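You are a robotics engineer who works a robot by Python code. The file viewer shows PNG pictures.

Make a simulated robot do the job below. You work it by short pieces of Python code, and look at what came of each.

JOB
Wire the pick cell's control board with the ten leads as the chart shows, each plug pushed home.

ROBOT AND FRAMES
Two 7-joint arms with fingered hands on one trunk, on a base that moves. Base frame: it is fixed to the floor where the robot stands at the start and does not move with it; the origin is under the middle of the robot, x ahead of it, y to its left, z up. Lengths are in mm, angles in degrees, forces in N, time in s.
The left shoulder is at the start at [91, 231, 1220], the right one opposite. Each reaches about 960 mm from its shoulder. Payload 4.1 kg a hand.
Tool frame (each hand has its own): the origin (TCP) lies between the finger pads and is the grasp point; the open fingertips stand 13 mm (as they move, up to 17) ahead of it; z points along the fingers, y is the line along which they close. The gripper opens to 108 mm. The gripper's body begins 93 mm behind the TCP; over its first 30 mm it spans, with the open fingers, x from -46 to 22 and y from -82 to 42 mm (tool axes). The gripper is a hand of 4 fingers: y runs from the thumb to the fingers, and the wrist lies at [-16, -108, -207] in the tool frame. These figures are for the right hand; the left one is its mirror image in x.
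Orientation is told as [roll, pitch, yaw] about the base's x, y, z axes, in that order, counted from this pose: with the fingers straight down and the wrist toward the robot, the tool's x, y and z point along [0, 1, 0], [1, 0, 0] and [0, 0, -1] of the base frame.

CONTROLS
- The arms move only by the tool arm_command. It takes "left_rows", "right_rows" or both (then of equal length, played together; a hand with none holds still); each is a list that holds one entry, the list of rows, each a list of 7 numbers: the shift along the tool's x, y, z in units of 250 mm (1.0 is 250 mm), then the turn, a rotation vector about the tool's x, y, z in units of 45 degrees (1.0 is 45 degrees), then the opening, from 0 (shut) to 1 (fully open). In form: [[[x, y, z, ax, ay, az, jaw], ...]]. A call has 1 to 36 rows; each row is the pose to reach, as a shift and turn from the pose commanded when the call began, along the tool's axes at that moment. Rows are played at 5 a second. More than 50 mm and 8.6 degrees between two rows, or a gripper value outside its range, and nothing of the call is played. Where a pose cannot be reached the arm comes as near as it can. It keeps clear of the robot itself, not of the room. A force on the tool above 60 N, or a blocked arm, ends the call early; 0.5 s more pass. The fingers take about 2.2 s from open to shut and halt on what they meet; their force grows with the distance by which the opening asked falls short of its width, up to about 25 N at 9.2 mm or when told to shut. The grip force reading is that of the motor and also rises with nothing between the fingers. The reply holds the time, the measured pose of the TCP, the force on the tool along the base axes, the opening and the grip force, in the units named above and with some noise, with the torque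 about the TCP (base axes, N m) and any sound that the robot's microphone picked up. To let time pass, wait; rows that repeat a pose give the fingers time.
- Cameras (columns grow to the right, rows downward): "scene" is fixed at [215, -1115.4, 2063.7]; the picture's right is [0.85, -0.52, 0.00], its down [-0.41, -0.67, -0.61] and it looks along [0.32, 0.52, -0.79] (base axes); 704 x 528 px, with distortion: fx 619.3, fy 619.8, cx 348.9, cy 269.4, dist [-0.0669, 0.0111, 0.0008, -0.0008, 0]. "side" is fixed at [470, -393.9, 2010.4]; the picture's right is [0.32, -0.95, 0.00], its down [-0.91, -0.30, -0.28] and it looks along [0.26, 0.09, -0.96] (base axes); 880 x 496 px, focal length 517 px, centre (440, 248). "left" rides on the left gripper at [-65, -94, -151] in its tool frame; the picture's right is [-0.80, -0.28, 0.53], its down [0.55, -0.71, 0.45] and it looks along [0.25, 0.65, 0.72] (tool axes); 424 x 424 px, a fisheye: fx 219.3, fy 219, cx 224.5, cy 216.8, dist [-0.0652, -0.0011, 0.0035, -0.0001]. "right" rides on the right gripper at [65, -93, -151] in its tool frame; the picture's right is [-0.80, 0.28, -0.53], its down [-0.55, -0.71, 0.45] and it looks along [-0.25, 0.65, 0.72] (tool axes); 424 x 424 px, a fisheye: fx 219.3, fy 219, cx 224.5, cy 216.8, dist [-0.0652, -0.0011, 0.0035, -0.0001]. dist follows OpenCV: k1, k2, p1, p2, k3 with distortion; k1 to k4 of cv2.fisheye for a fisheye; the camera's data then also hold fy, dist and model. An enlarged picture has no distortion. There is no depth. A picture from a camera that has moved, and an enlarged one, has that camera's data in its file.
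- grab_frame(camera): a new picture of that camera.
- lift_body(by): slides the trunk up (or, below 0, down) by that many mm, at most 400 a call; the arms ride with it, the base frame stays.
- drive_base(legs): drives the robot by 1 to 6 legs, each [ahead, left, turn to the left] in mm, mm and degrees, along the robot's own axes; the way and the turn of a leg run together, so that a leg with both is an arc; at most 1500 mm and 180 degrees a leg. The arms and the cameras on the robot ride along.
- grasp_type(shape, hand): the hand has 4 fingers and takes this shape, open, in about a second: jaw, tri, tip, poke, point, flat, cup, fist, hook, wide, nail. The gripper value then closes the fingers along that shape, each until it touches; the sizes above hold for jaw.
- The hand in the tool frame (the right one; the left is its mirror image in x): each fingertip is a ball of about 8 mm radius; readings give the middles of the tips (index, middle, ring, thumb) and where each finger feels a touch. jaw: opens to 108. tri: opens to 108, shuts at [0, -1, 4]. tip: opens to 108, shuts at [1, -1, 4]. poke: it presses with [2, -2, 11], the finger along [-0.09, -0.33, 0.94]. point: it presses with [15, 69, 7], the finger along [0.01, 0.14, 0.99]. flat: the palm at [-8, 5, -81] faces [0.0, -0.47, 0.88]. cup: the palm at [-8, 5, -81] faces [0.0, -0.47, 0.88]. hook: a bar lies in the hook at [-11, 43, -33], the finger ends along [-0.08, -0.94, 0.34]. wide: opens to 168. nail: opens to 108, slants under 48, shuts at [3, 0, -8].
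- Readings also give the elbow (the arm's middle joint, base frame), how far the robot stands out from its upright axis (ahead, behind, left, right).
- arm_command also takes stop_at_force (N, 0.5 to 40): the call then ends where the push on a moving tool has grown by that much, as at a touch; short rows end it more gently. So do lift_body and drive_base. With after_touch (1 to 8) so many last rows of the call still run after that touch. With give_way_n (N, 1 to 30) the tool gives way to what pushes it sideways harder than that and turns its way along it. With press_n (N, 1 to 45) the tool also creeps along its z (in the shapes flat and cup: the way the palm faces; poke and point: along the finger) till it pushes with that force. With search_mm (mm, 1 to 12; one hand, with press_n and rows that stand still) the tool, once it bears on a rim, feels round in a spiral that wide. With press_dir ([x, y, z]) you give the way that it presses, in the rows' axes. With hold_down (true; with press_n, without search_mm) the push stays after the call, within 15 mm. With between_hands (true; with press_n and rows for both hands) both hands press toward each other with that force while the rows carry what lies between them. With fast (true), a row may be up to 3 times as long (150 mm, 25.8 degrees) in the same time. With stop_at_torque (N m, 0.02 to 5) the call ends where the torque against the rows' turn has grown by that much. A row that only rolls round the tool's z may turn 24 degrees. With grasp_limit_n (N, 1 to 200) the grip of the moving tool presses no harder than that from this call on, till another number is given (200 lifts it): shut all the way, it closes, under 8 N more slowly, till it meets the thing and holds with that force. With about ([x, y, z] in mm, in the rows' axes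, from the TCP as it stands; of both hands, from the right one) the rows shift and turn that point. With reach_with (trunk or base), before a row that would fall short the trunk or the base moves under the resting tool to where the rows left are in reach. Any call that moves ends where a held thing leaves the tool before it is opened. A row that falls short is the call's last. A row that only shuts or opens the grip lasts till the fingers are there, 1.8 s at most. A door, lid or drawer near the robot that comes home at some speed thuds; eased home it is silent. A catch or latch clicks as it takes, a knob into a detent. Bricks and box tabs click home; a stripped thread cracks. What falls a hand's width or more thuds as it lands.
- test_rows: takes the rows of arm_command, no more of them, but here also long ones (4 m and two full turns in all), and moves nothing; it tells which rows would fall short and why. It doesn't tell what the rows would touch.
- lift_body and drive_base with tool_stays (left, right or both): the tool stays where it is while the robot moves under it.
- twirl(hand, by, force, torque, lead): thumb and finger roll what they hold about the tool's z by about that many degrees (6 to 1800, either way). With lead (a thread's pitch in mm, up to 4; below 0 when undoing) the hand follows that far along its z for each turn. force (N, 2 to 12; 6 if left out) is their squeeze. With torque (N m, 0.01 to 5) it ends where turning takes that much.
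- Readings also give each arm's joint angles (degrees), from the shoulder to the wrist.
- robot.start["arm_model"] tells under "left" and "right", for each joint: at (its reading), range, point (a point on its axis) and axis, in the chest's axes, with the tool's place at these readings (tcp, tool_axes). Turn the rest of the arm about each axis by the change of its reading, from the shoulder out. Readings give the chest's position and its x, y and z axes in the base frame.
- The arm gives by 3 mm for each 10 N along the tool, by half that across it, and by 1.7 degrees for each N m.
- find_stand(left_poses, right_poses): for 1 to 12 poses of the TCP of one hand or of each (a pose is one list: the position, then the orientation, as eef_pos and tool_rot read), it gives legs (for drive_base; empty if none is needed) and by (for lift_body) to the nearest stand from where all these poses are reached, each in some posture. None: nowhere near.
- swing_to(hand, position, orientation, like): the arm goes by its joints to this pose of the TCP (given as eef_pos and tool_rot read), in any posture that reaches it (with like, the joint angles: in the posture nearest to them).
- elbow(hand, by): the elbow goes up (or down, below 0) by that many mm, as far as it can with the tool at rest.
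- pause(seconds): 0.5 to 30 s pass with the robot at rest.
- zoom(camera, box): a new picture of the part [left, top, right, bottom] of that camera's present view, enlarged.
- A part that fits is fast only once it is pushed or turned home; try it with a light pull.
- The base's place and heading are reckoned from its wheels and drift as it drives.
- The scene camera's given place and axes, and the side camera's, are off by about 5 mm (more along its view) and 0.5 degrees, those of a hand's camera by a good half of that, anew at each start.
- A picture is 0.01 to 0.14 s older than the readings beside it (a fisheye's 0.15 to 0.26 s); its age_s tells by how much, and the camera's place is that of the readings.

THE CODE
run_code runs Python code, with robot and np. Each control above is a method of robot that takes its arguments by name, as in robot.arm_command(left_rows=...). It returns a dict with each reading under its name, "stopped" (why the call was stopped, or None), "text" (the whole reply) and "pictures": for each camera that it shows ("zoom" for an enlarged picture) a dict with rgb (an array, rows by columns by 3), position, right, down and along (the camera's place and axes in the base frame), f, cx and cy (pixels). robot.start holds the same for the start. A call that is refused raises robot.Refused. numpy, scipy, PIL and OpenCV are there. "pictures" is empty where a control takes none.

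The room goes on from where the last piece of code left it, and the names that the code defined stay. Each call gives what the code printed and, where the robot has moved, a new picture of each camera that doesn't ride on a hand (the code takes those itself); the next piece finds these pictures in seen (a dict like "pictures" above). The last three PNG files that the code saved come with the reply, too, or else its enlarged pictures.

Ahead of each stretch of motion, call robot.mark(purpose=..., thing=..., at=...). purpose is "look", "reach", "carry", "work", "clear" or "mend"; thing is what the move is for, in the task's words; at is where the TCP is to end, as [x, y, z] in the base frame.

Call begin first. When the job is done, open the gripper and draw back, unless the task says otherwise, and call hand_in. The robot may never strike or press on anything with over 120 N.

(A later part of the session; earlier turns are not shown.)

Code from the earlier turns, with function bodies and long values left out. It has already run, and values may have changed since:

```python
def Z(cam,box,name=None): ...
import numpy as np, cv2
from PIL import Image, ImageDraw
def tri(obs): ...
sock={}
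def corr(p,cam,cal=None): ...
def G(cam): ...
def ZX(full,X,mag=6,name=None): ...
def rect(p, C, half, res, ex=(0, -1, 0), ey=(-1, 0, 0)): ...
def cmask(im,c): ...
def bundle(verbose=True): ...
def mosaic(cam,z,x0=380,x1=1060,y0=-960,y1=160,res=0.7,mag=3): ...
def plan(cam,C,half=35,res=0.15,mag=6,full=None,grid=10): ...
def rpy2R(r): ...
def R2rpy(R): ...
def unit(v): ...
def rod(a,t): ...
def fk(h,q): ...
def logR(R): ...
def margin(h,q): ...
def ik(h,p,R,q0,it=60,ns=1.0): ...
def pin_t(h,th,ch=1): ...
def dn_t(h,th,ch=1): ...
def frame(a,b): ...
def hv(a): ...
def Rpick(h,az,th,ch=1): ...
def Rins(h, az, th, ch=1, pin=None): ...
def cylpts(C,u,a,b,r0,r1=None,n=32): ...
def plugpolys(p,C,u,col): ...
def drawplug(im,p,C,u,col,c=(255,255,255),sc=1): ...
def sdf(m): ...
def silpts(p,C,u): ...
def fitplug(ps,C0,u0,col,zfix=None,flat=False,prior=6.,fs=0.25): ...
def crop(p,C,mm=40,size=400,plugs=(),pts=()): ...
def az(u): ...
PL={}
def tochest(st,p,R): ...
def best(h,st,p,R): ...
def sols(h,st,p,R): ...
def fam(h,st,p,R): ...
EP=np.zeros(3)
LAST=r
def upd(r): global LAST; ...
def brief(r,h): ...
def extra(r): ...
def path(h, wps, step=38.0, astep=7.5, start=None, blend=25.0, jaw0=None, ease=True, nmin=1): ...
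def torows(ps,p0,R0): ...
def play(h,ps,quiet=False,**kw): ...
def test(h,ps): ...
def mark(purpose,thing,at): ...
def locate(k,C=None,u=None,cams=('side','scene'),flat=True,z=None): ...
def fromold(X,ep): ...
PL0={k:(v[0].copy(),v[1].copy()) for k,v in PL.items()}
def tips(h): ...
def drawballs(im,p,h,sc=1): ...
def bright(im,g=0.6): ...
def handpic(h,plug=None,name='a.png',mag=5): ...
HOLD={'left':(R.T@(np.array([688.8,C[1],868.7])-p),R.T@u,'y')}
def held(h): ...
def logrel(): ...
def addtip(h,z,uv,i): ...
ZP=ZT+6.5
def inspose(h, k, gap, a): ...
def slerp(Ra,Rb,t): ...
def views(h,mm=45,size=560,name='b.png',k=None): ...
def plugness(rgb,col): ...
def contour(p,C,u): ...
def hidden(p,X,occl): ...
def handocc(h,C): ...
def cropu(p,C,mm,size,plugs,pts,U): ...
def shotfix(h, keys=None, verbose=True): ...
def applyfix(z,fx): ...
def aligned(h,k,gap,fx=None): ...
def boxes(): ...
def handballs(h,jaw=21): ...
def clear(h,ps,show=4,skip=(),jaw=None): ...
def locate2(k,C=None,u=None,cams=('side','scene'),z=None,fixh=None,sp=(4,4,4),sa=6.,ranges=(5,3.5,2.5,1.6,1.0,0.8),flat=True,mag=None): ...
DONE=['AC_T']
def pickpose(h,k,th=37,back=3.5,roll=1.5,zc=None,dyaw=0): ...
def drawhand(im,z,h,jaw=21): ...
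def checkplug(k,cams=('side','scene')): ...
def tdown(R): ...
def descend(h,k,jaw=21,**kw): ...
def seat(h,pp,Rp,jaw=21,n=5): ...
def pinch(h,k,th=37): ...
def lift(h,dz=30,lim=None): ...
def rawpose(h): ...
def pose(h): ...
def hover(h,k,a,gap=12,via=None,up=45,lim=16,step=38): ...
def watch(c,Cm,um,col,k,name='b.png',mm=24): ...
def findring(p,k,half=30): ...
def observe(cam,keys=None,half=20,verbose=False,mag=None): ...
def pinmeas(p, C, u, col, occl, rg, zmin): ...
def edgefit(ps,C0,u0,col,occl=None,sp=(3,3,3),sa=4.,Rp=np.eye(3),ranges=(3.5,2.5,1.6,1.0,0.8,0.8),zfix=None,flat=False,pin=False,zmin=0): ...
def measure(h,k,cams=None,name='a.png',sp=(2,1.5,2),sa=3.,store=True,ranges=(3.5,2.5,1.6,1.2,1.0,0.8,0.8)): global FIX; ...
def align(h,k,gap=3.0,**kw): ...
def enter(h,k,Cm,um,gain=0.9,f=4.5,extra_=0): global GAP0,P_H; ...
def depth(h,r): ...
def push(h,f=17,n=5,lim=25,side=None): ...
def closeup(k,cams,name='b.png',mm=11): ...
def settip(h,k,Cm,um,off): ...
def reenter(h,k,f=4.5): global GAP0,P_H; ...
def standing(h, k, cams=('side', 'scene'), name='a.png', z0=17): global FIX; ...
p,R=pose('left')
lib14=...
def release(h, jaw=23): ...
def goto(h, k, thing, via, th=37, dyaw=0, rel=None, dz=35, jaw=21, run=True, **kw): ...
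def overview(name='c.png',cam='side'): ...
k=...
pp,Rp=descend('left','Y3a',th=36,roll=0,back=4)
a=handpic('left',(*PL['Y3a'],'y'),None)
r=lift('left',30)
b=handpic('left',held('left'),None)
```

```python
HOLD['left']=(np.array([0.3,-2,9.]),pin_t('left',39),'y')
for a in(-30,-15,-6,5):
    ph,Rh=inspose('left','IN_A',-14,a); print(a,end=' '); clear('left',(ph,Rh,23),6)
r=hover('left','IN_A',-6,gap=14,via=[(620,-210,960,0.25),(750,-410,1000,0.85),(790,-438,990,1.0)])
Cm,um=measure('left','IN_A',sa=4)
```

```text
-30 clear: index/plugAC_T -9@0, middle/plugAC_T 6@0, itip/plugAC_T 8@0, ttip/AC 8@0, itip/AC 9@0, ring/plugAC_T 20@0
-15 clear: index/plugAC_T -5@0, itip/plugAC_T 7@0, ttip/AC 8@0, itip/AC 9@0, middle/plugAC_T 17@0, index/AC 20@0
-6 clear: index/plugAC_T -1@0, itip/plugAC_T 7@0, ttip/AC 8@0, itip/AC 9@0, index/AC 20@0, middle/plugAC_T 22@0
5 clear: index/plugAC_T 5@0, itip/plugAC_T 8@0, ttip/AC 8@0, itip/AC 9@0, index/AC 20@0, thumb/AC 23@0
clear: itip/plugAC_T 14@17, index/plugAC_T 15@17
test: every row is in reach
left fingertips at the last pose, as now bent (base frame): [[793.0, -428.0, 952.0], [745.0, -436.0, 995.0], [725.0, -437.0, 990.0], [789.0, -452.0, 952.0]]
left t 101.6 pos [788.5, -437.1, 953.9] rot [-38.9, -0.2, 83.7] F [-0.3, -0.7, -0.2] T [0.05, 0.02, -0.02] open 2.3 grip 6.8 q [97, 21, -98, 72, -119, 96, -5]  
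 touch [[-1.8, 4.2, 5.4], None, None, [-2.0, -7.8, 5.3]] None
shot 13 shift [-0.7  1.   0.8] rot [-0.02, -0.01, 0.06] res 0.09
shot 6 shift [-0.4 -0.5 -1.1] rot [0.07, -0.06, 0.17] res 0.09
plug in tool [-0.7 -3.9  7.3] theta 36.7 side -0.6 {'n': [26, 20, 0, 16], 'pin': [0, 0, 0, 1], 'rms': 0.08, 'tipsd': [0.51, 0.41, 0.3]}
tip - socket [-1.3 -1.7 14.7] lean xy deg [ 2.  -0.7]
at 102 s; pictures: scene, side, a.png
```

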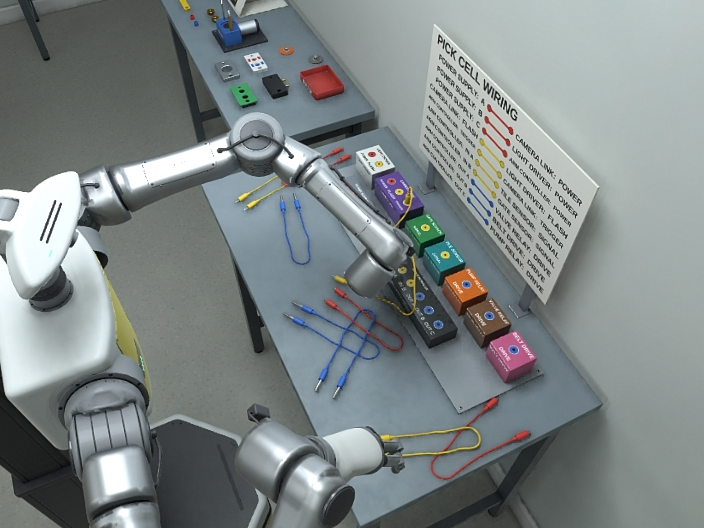

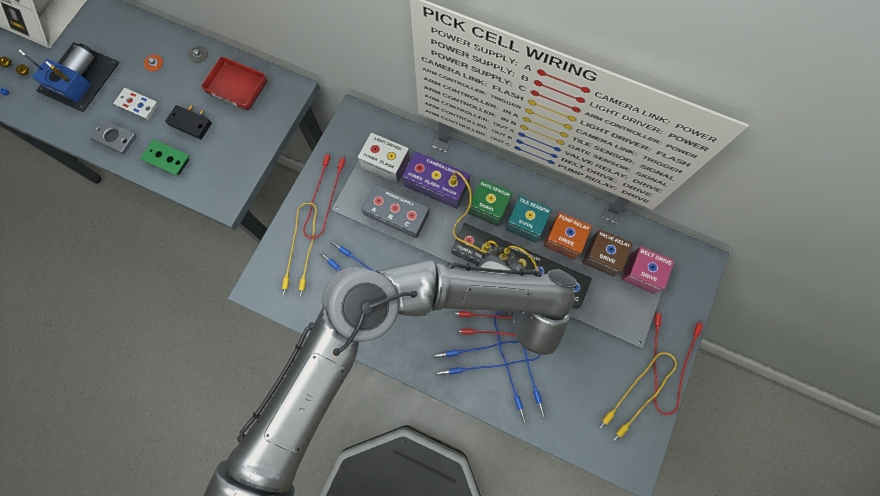

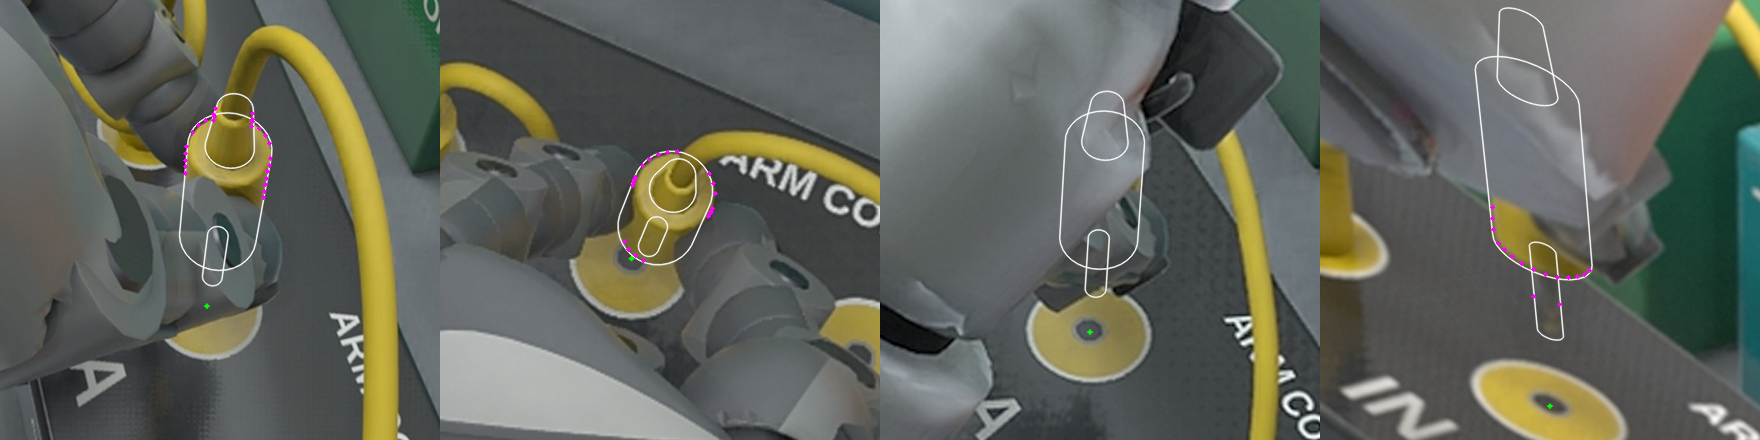

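```python
Cm,um=align('left','IN_A')
closeup('IN_A',('scene','right','side'))
```

```text
left t 102.9 pos [791.2, -436.2, 942.9] rot [-36.9, -0.7, 83.7] F [-0.5, 0.3, 0.4] T [0.04, 0.01, 0.05] open 2.3 grip 6.5 q [96, 20, -98, 69, -118, 96, -7]  
shot 13 shift [-0.7  2.3  0.8] rot [0.06, 0.01, 0.03] res 0.13
shot 6 shift [-0.4 -0.7 -1.1] rot [0.08, -0.04, 0.18] res 0.08
plug in tool [-0.6 -4.2  6.9] theta 36.8 side -0.8 {'n': [25, 13, 0, 18], 'pin': [0, 0, 0, 1], 'rms': 0.11, 'tipsd': [0.44, 0.35, 0.31]}
tip - socket [-0.2  0.4  4. ] lean xy deg [ 0.  -0.1]
at 103 s; pictures: scene, side, a.png, b.png
```

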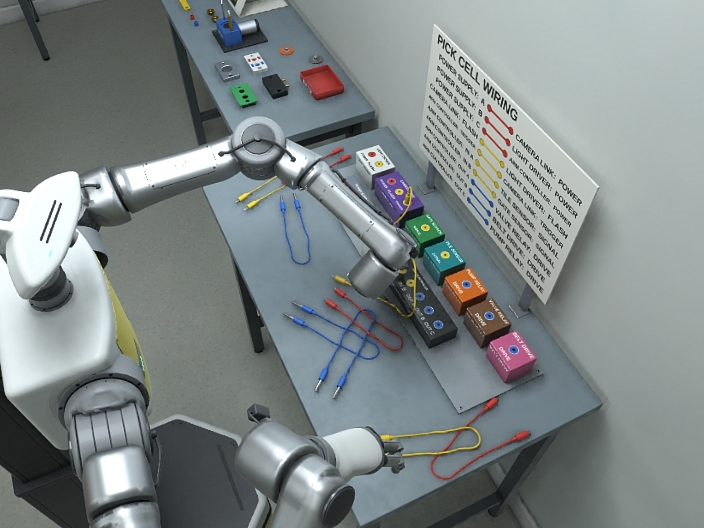

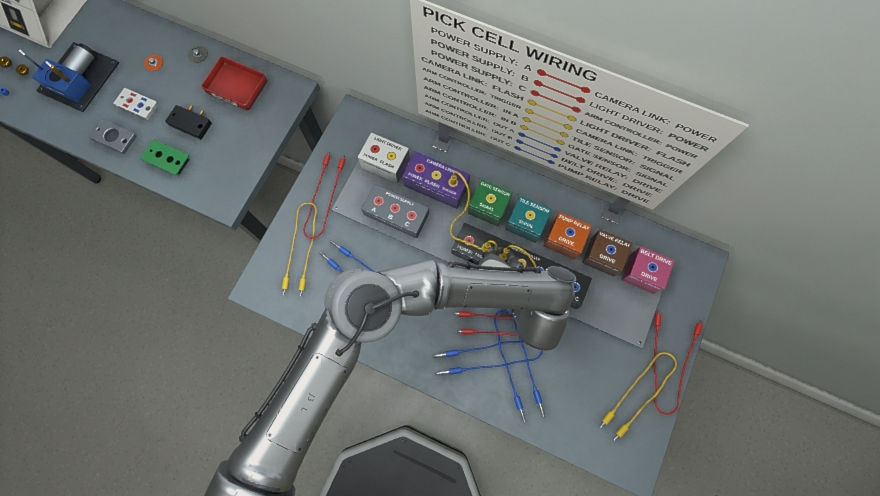

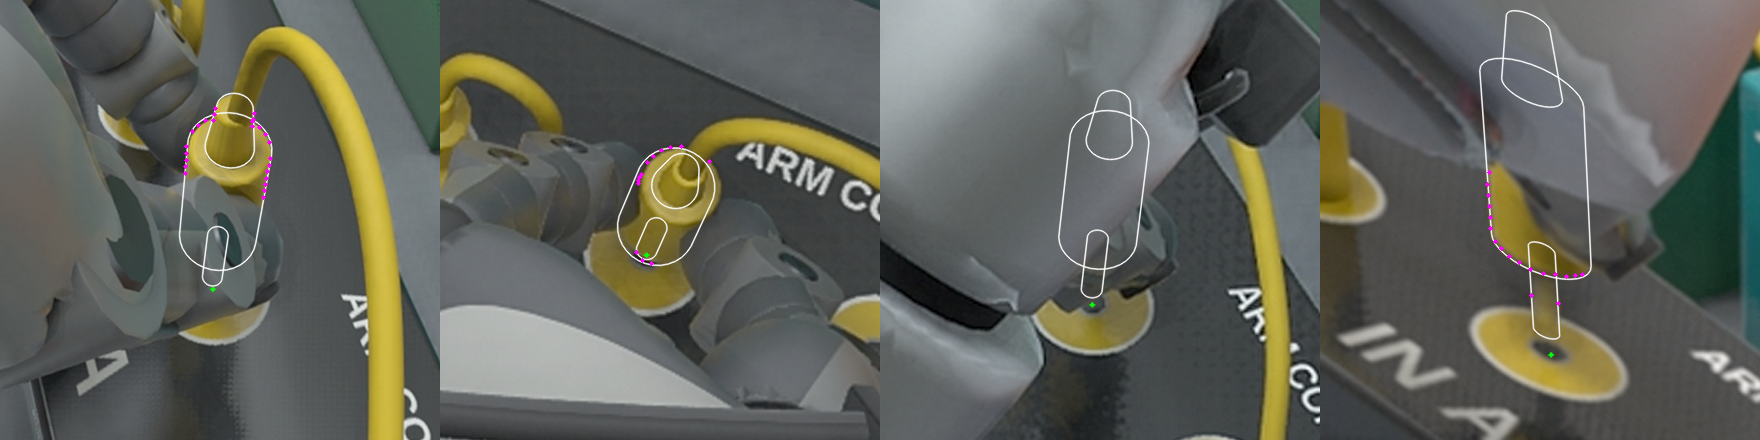

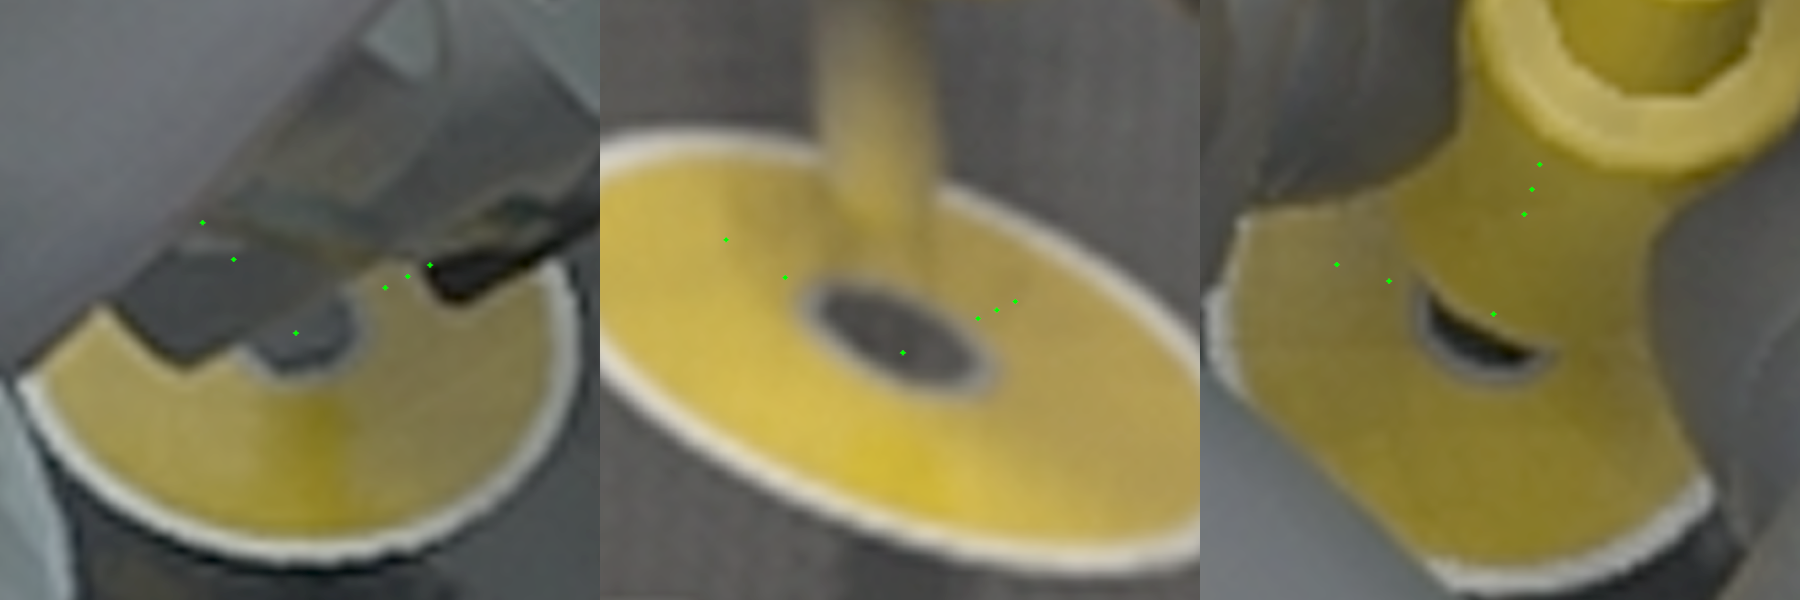

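```python
mark('work','yellow lead plug into ARM CONTROLLER: IN A',pose('left')[0]+[0,0,-18])
r=enter('left','IN_A',Cm,um)
C,d=standing('left','IN_A',z0=19)
```

```text
left t 105.6 pos [791.2, -437.0, 934.0] rot [-36.9, -0.7, 83.7] F [0.5, -0.1, 0.1] T [0.05, -0.03, -0.02] open 0.7 grip 15.1 q [96, 20, -98, 69, -119, 95, -7] STOP stopped in row 11 (left hand): the force on the tool changed by as much as was asked; the commanded pose now lies on the row's line, as far along as the tool got
 depth by arm 5.1 shift [0.4 0.7] touch [[-1.4, 4.4, 6.0], None, None, [-2.8, -7.6, 4.7]] heard None mean None
gap under shoulder 7.7 off [ 1.1 -0.4] | plug from pinch: forward 2.2 side -1.3 up -1.9 [25, 25, 0]
at 106 s; pictures: scene, side, a.png
```

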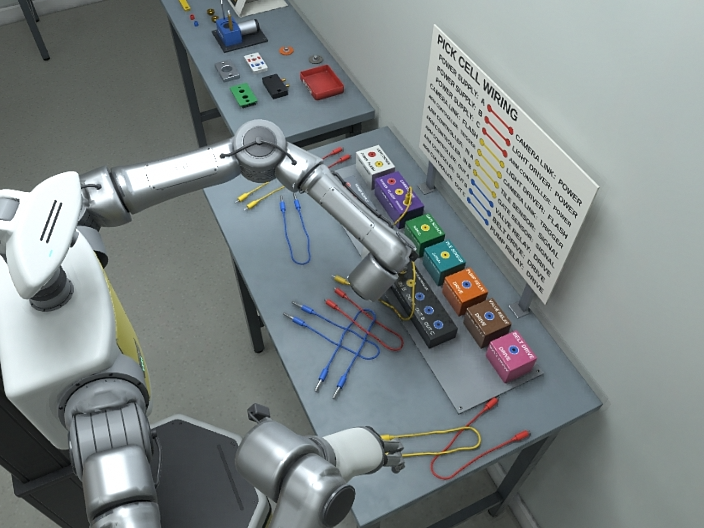

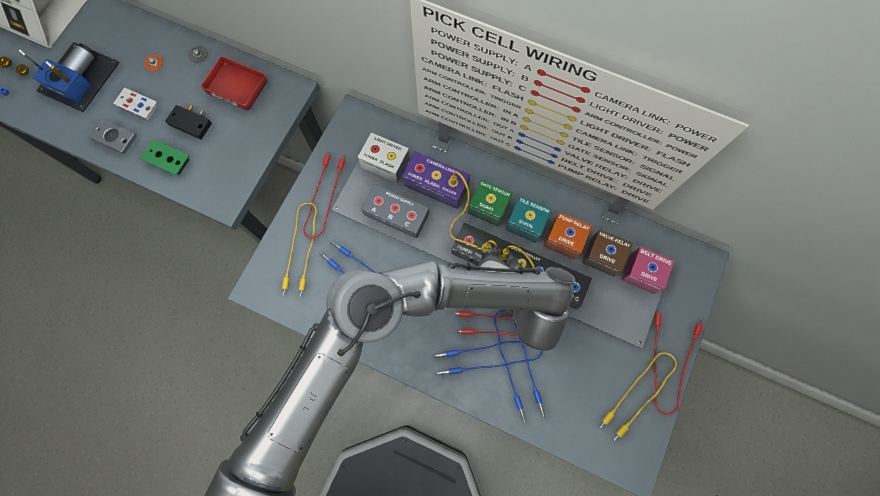

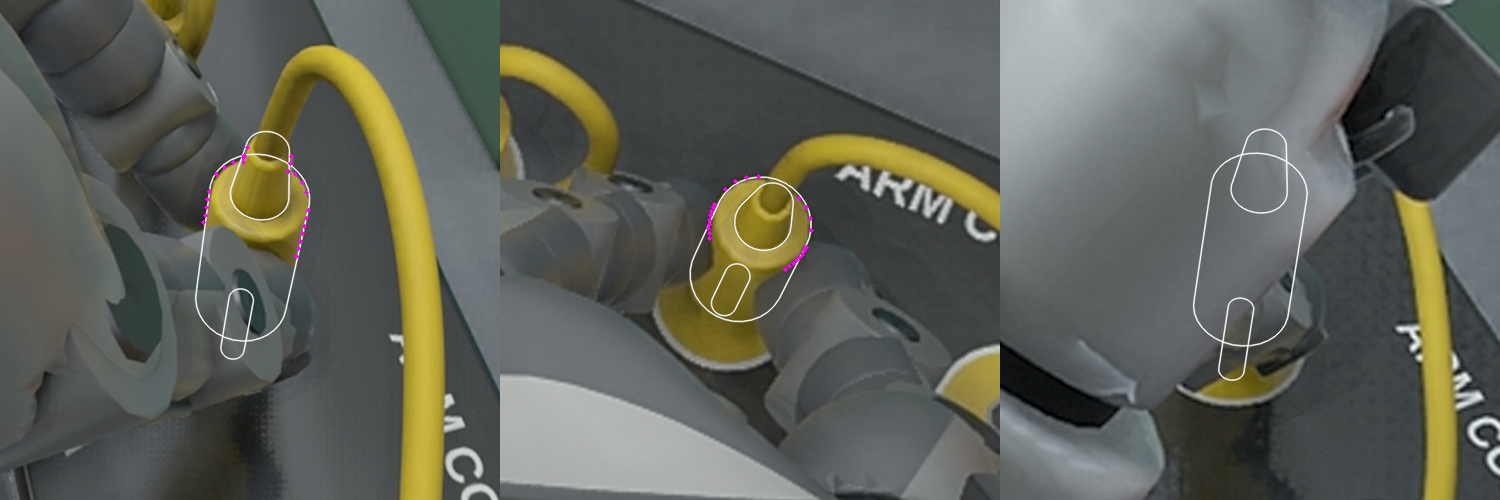

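```python
def ramp(h,dz=12,bias=1.5,n=6,lim=200):
    p,R=pose(h); fw=unit(R[:,2]*[1,1,0])
    rows=[(p+fw*bias*min(1,(i+1)/(n-1))+[0,0,-dz*(i+1)/n],R,0) for i in range(n)]; rows+=[rows[-1]]
    r=play(h,rows,quiet=True,grasp_limit_n=lim); brief(r,h); depth(h,r); return r
r=ramp('left',11,1.5)
C,d=standing('left','IN_A',z0=18)
```

```text
left t 107.5 pos [792.0, -437.5, 929.4] rot [-37.1, -0.7, 83.7] F [-3.0, 1.6, 13.3] T [0.01, -0.12, -0.02] open 0.2 grip 24.5 q [95, 19, -98, 68, -119, 95, -7]  
 depth by arm 9.8 shift [0.4 0.4] touch [[-2.2, 5.1, 5.7], None, None, [-2.0, -7.2, 4.7]] heard None mean None
gap under shoulder 4.9 off [ 1.  -0.3] | plug from pinch: forward 3.1 side -2.2 up -1.2 [25, 25, 0]
at 108 s; pictures: scene, side, a.png
```

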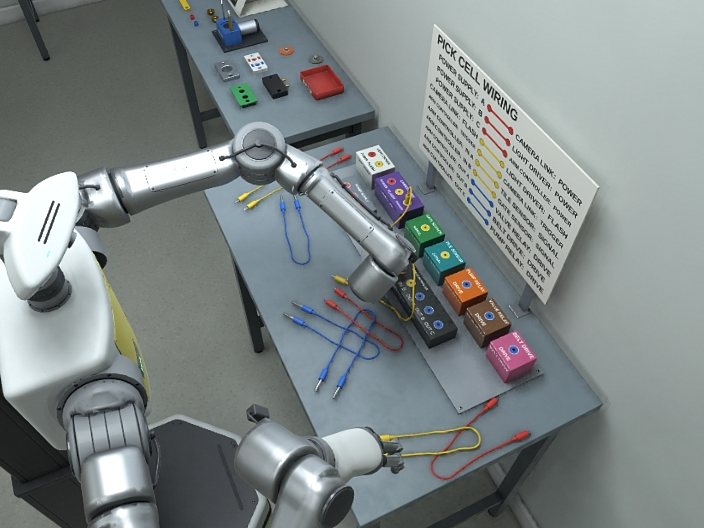

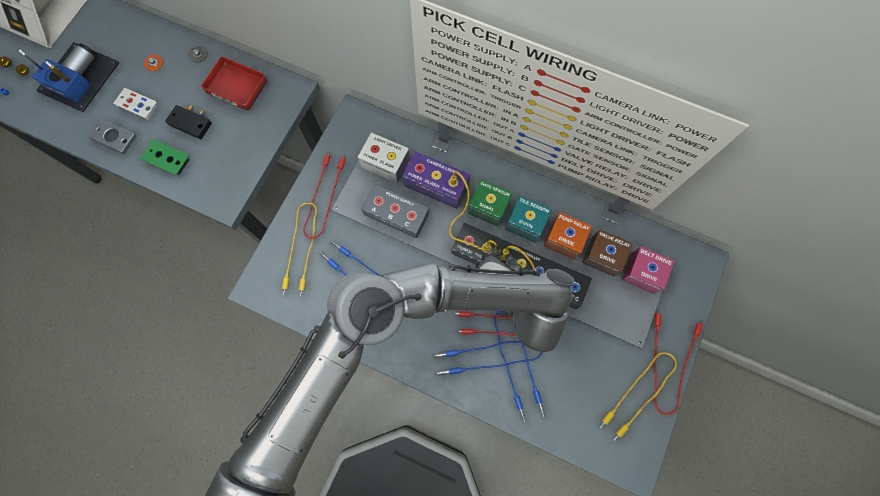

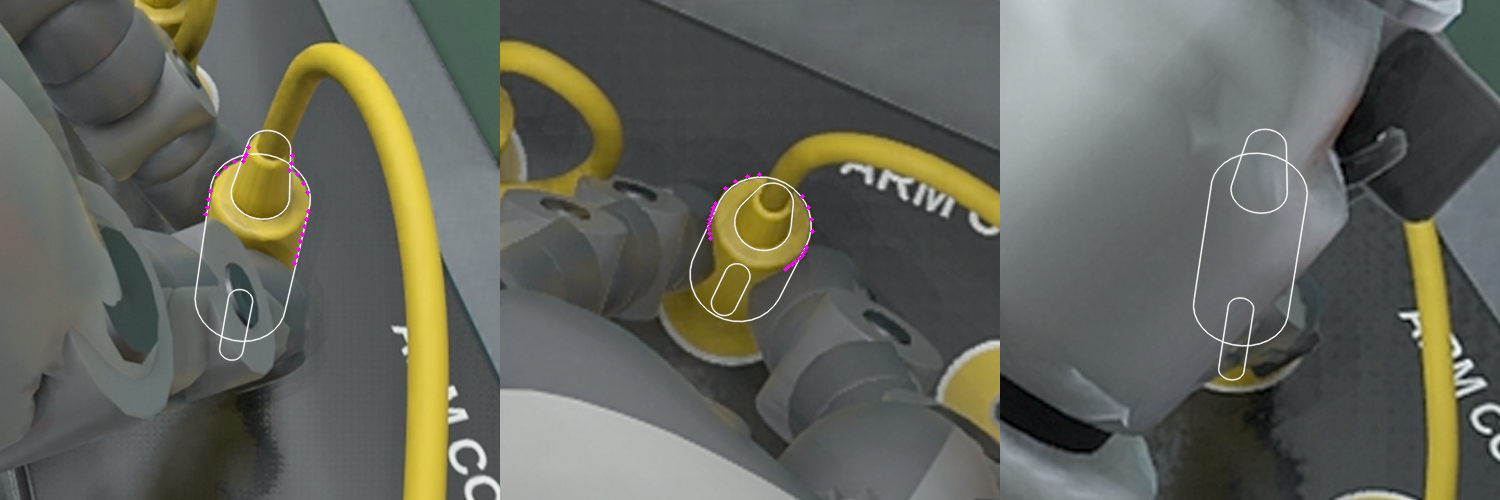

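```python
r=ramp('left',10,1.2,5)
C,d=standing('left','IN_A',z0=14)
```

```text
left t 109.2 pos [790.4, -437.0, 923.0] rot [-37.4, -0.8, 83.8] F [-6.6, 0.6, 21.5] T [0.02, -0.07, 0.0] open 0.2 grip 24.8 q [95, 19, -98, 68, -120, 94, -6]  
 depth by arm 15.6 shift [-0.3 -0.1] touch [[-2.3, 5.0, 6.1], None, None, [-2.1, -7.4, 4.7]] heard snap mean None
gap under shoulder 0.6 off [1. 0.] | plug from pinch: forward 2.4 side -2.5 up -0.7 [24, 27, 0]
at 109 s; pictures: scene, side, a.png
```

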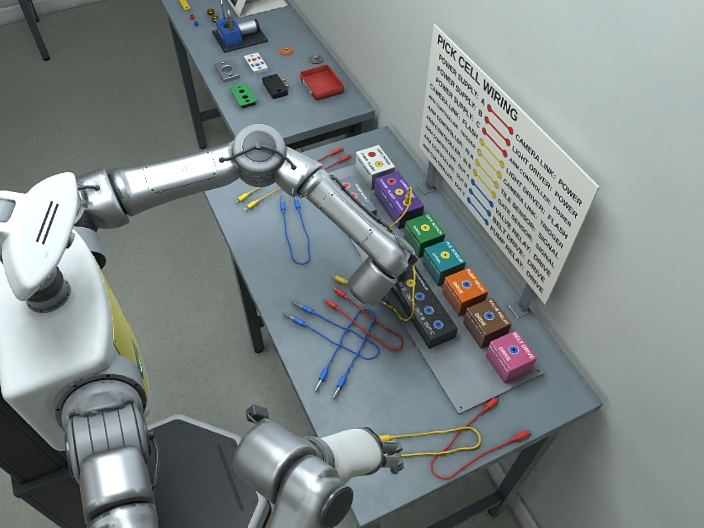

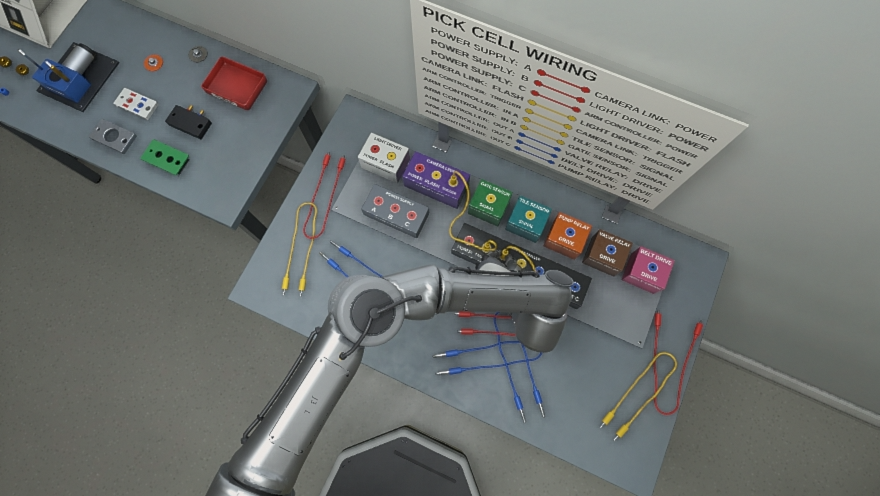

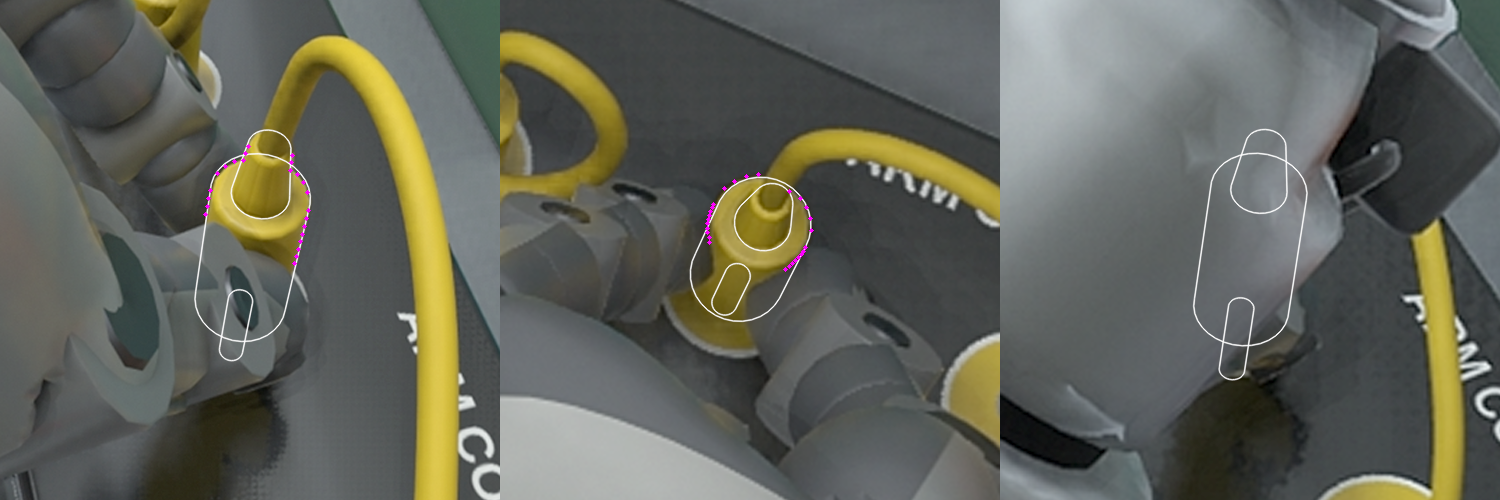

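```python
DONE.append('IN_A')
def planview(C,cams=('scene','right'),half=100,res=0.35,name='a.png'):
    ims=[]
    for c in cams:
        f=G(c); z=ZX(f,C,4 if c in('side','scene') else float(np.clip(np.linalg.norm(np.array(C)-f['position'])/150,1.5,5))); im,_=rect(z,C,half,res); im=im.copy()
        for a in np.arange(np.ceil((C[0]-half)/50)*50,C[0]+half,50):
            for b in np.arange(np.ceil((C[1]-half)/50)*50,C[1]+half,50):
                q=(int((C[1]+half-b)/res),int((C[0]+half-a)/res)); cv2.circle(im,q,2,(255,255,255),-1); cv2.putText(im,f'{a:.0f},{b:.0f}',(q[0]+3,q[1]-3),0,0.33,(255,255,255),1,cv2.LINE_AA)
        ims.append(im)
    Image.fromarray(np.hstack(ims)).save(name)
planview([670,-420,ZP],half=125,res=0.4)
```

```text
at 109 s; pictures: a.png
```

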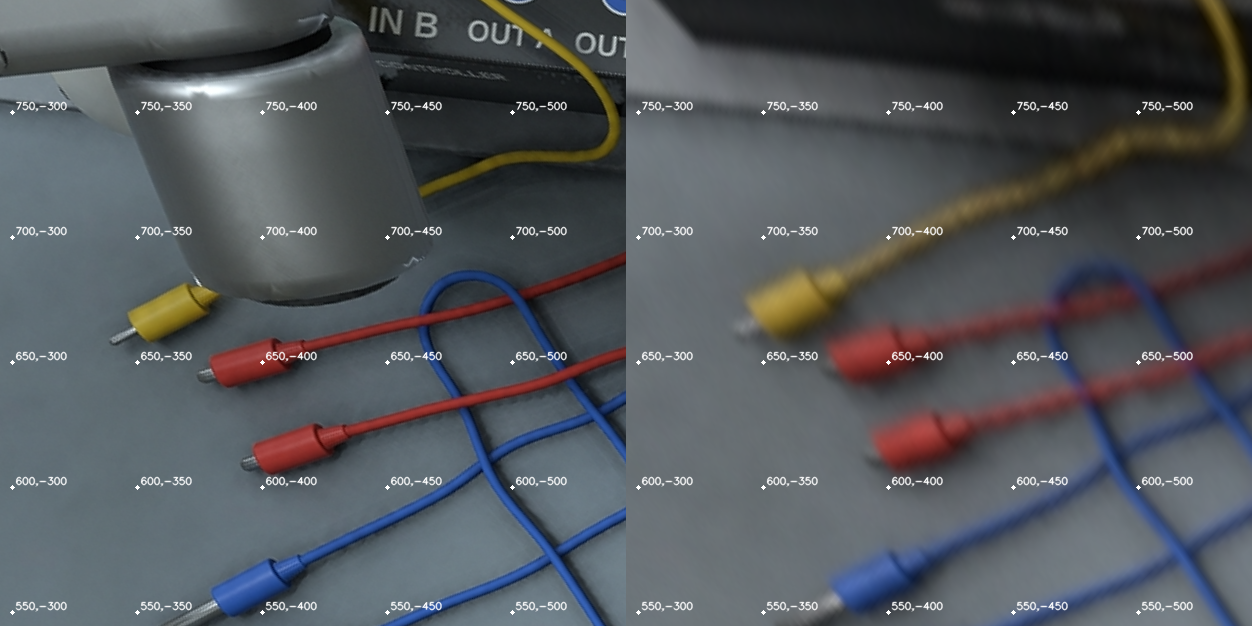

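```python
Image.fromarray(np.vstack([locate2('R2b',cams=('scene','side'),z=ZP),locate2('Y3b',C=[670,-364,ZP],u=118,cams=('scene','right'),z=ZP)])).save('b.png')
old=PL['R2b']
s=open('/workdir/lib14.py').read().replace('def release(h,jaw=23)','def release(h,jaw=20)').replace('R,23)] if rel','R,21)] if rel').replace('jaw0=23','jaw0=21'); open('/workdir/lib14.py','w').write(s); exec(s)
r=goto('left','R2b','red lead plug',[(730,-430,990,0.3)],th=36,roll=0,back=4,rel='yellow lead plug')
if r: Image.fromarray(locate2('R2b',cams=('left',),z=ZP,sp=(2,2,2),sa=2,ranges=(3,2,1.4,1,.8))).save('a.png'); Image.fromarray(checkplug('IN_A')).save('c.png')
```

```text
R2b [ 615.1 -413.3  866.9] az 107.3 el 0.0 {'n': [45, 56], 'pin': [], 'rms': 0.27, 'tipsd': [0.21, 0.13, 0.13]}
Y3b [ 671.2 -362.3  866.9] az 123.7 el -0.0 {'n': [28, 35], 'pin': [], 'rms': 0.43, 'tipsd': [0.34, 0.24, 0.14]}
pick clear: index/table 6@0, thumb/table 13@0
way clear: 
test: every row is in reach
left fingertips at the last pose, as now bent (base frame): [[627.0, -415.0, 858.0], [632.0, -465.0, 906.0], [629.0, -461.0, 926.0], [609.0, -422.0, 860.0]]
left t 114.8 pos [618.6, -424.2, 904.0] rot [53.8, -0.5, 17.5] F [0.7, -0.2, -0.2] T [0.02, 0.03, 0.02] open 20.6 grip 0.1 q [104, 4, -116, 66, -95, 106, -99]  
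R2b [ 616.2 -406.4  866.9] az 110.5 el -0.1 {'n': [44], 'pin': [], 'rms': 0.11, 'tipsd': [0.29, 0.54, 0.12]}
IN_A off [-0.8 -1.2 -1.3] lean [-5.9 -6. ] {'n': [29, 36], 'pin': [], 'rms': 0.23, 'tipsd': [0.45, 0.43, 0.48]}
at 115 s; pictures: scene, side, b.png, a.png, c.png
```

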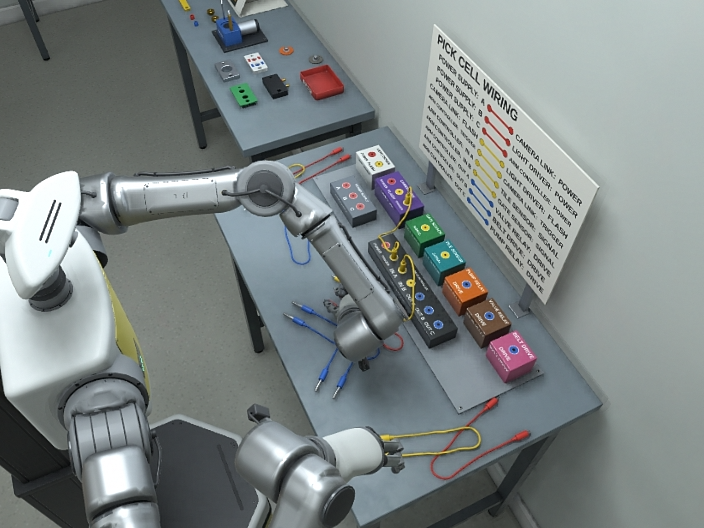

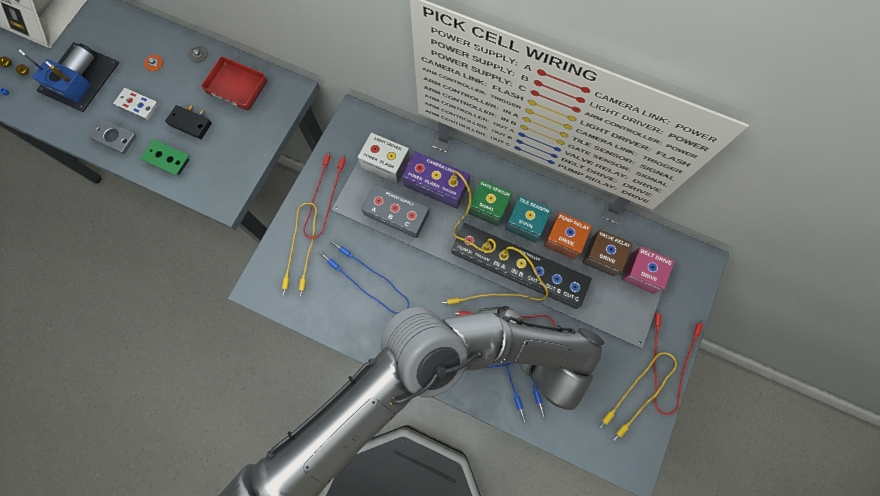

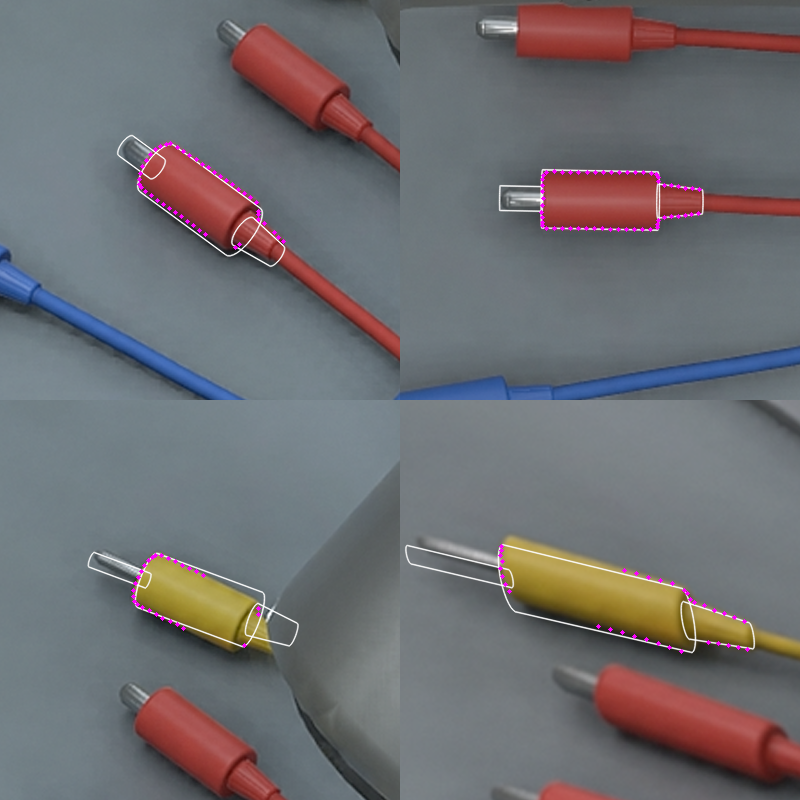

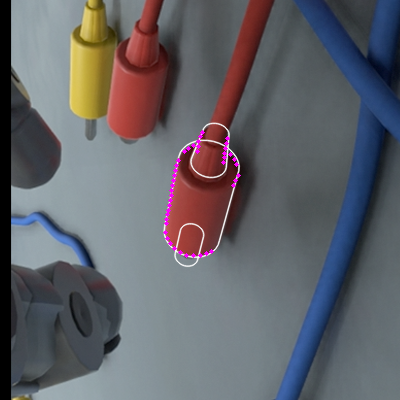

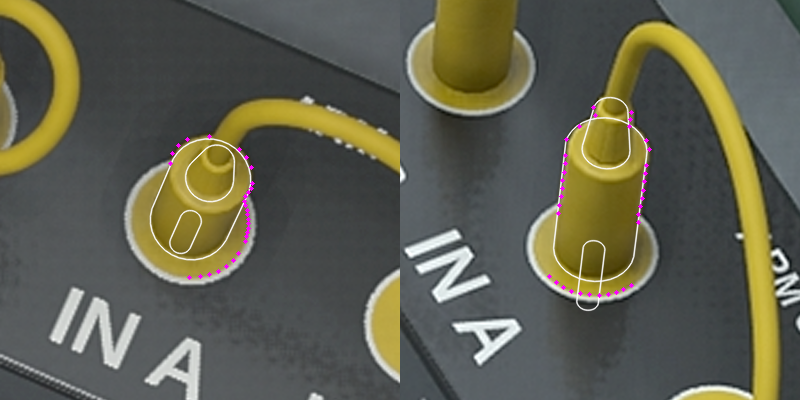

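```python
PL['R2b']=(np.array([615.0,-412.6,ZP]),hv(107.5))
pp,Rp=descend('left','R2b',th=36,roll=0,back=4)
r=seat('left',pp,Rp,n=4)
a=handpic('left',(*PL['R2b'],'r'),None)
r=pinch('left','R2b')
mark('carry','red lead plug to POWER SUPPLY: B',sock['PS_B']+[0,0,45])
r=lift('left',30)
b=handpic('left',held('left'),None)
Image.fromarray(np.hstack([a,b])).resize((1272,636)).save('a.png')
p,R=pose('left')
for q in([680,-330,1330],[660,-400,1330],[670,-440,1300]):
    print(q); test('left',path('left',[(np.array([640,-450,1050]),R,0),(np.array(q),R,0)]))
```

```text
left t 116.6 pos [619.4, -418.3, 871.8] rot [54.4, 0.0, 17.6] F [-0.1, -0.4, -0.1] T [-0.03, 0.0, 0.05] open 20.6 grip 0.2 q [100, 2, -118, 63, -96, 104, -99]  
 miss [ 2.3  1.8 -2.2] touch None
left t 117.7 pos [618.0, -421.9, 871.8] rot [54.2, 0.2, 17.5] F [-0.5, -1.0, 2.4] T [0.03, -0.05, -0.02] open 20.6 grip 0.1 q [100, 2, -117, 63, -96, 104, -99]  
 tips z [7.1 9.2] touch [[-3.4, 21.2, 13.6], None, None, None] mean [0.33, -0.33, 0.66]
left t 119.0 pos [618.5, -420.1, 870.8] rot [54.2, 0.2, 17.5] F [1.9, 0.4, 4.3] T [0.08, -0.05, -0.01] open 6.9 grip 5.9 q [100, 2, -117, 63, -96, 104, -99]  
 touch [[-1.6, 8.9, 9.1], None, None, [-1.8, -7.1, 4.8]] tips [[-0.8, 11.0, 5.6], [0.3, -13.3, 3.4]]
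 hold [1.3 0.9 9.1] [0.585, -0.002, 0.811]
left t 120.7 pos [616.7, -421.0, 900.5] rot [54.1, 0.3, 17.6] F [0.2, 0.1, -0.3] T [-0.04, 0.0, -0.01] open 6.3 grip 2.7 q [103, 4, -116, 66, -95, 105, -99]  
 touch [[-1.2, 5.2, 5.3], None, None, [-1.0, -8.3, 3.6]] tips [[-0.8, 11.0, 5.6], [0.2, -14.3, 3.2]]
[680, -330, 1330]
test: every row is in reach
left fingertips at the last pose, as now bent (base frame): [[688.0, -323.0, 1326.0], [687.0, -371.0, 1372.0], [684.0, -367.0, 1391.0], [665.0, -332.0, 1328.0]]
[660, -400, 1330]
test: every row is in reach
left fingertips at the last pose, as now bent (base frame): [[668.0, -393.0, 1326.0], [667.0, -441.0, 1371.0], [664.0, -437.0, 1391.0], [644.0, -402.0, 1328.0]]
[670, -440, 1300]
test: every row is in reach
left fingertips at the last pose, as now bent (base frame): [[678.0, -433.0, 1296.0], [677.0, -481.0, 1342.0], [674.0, -477.0, 1361.0], [654.0, -442.0, 1298.0]]
at 121 s; pictures: scene, side, a.png
```

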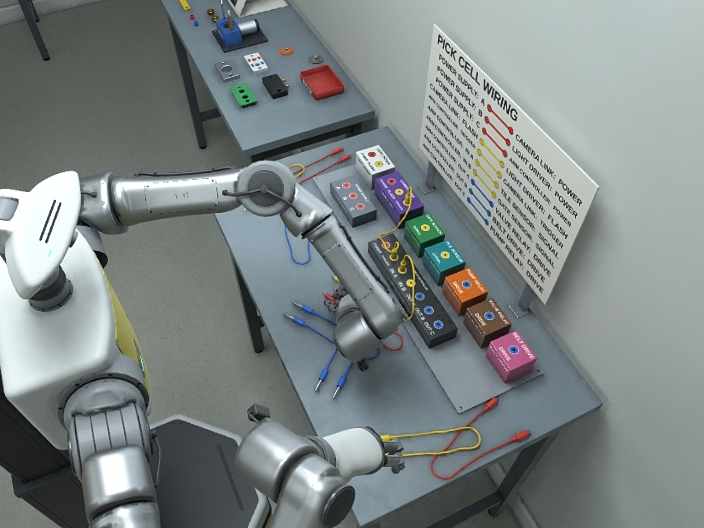

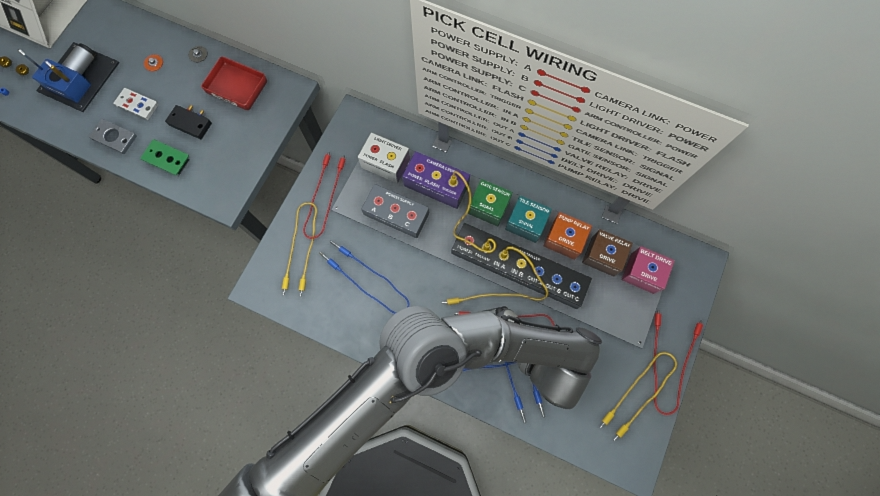

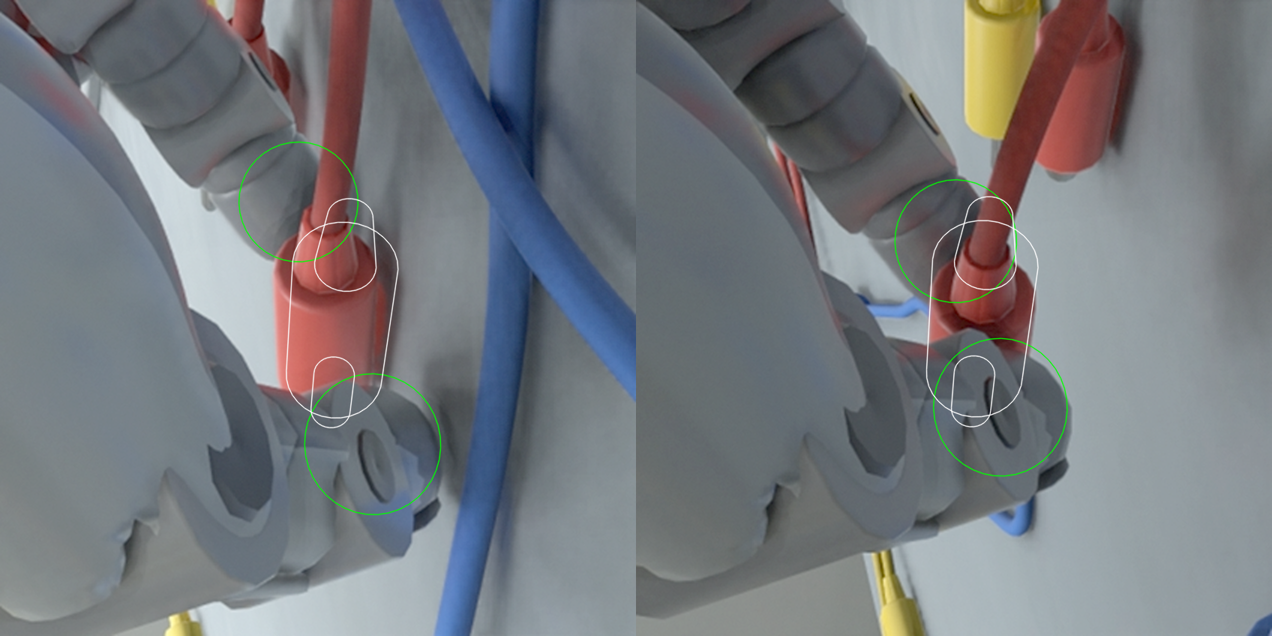

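```python
p,R=pose('left')
ps=path('left',[(np.array([640,-470,1040]),R,0),(np.array([655,-490,1215]),R,0)],step=30); t=test('left',ps)
if 'every row' in t['text']:
    r=play('left',ps+[ps[-1]],grasp_limit_n=16)
    ZX(G('scene'),[650,-480,900],4,'a.png'); ZX(G('right'),[660,-480,900],2.5,'b.png')
```

```text
test: left hand would fall short: row 12, 13 (row 12: the arm would meet the robot's body; short by 10.0 mm and 0.0 degrees; another posture of the arm reaches the last pose; with reach_with the robot looks for a place from which the rows are in reach)
left fingertips at the last pose, as now bent (base frame): [[663.0, -483.0, 1211.0], [662.0, -531.0, 1256.0], [659.0, -527.0, 1276.0], [639.0, -492.0, 1213.0]]
at 121 s; pictures: scene, side
```

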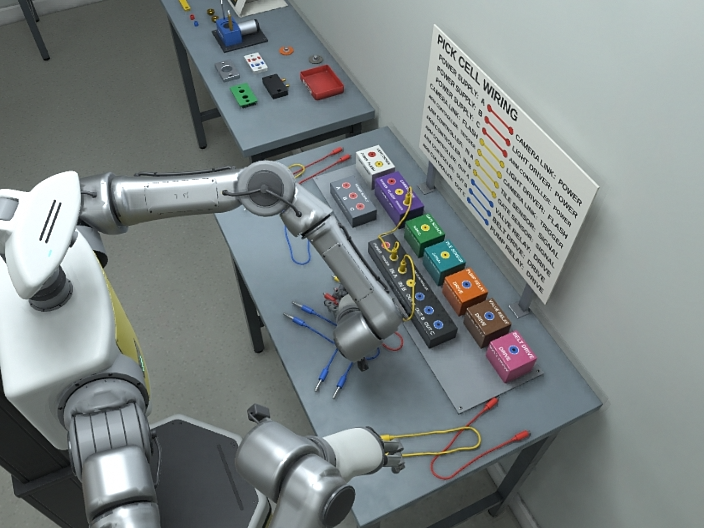

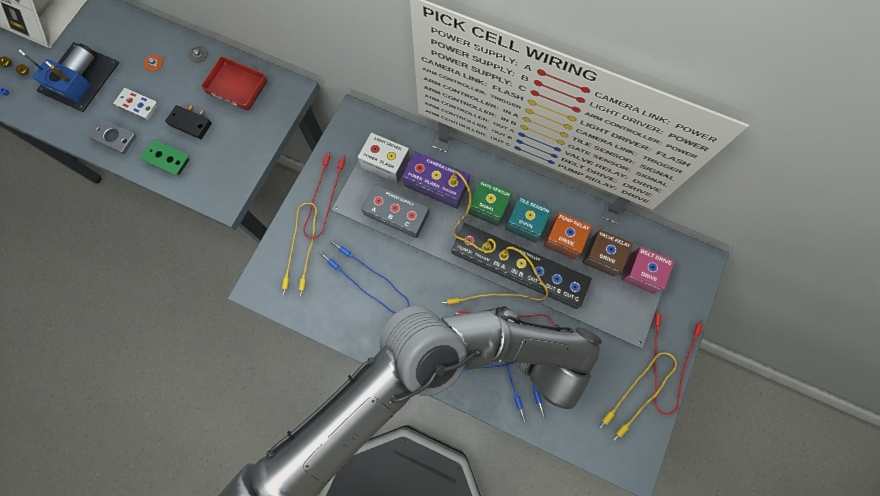

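```python
R1=Rpick('left',85,42)
ps=path('left',[(np.array([635,-450,1040]),slerp(R,R1,.5),0),(np.array([655,-470,1215]),R1,0)],step=30); t=test('left',ps+[(np.array([655,-460,1340]),R1,0)])
if 'every row' in t['text']:
    r=play('left',ps+[ps[-1]],grasp_limit_n=16)
    ZX(G('scene'),[650,-480,900],4,'a.png'); ZX(G('right'),[660,-480,900],2.5,'b.png')
```

```text
test: every row is in reach
left fingertips at the last pose, as now bent (base frame): [[664.0, -458.0, 1336.0], [646.0, -496.0, 1386.0], [644.0, -490.0, 1404.0], [639.0, -456.0, 1338.0]]
left t 124.1 pos [656.2, -469.9, 1213.4] rot [47.9, -0.1, -5.2] F [-0.3, -0.2, -0.1] T [0.02, 0.0, -0.01] open 5.7 grip 6.9 q [133, 21, -105, 74, -92, 100, -129]  
  > left_touch: [[-1.6, 6.5, 5.3], -, -, [-1.5, -7.1, 4.3]]
  > left joints allow a turn about the tool's z of: [40.0, -30.0]
at 125 s; pictures: scene, side, a.png, b.png
```

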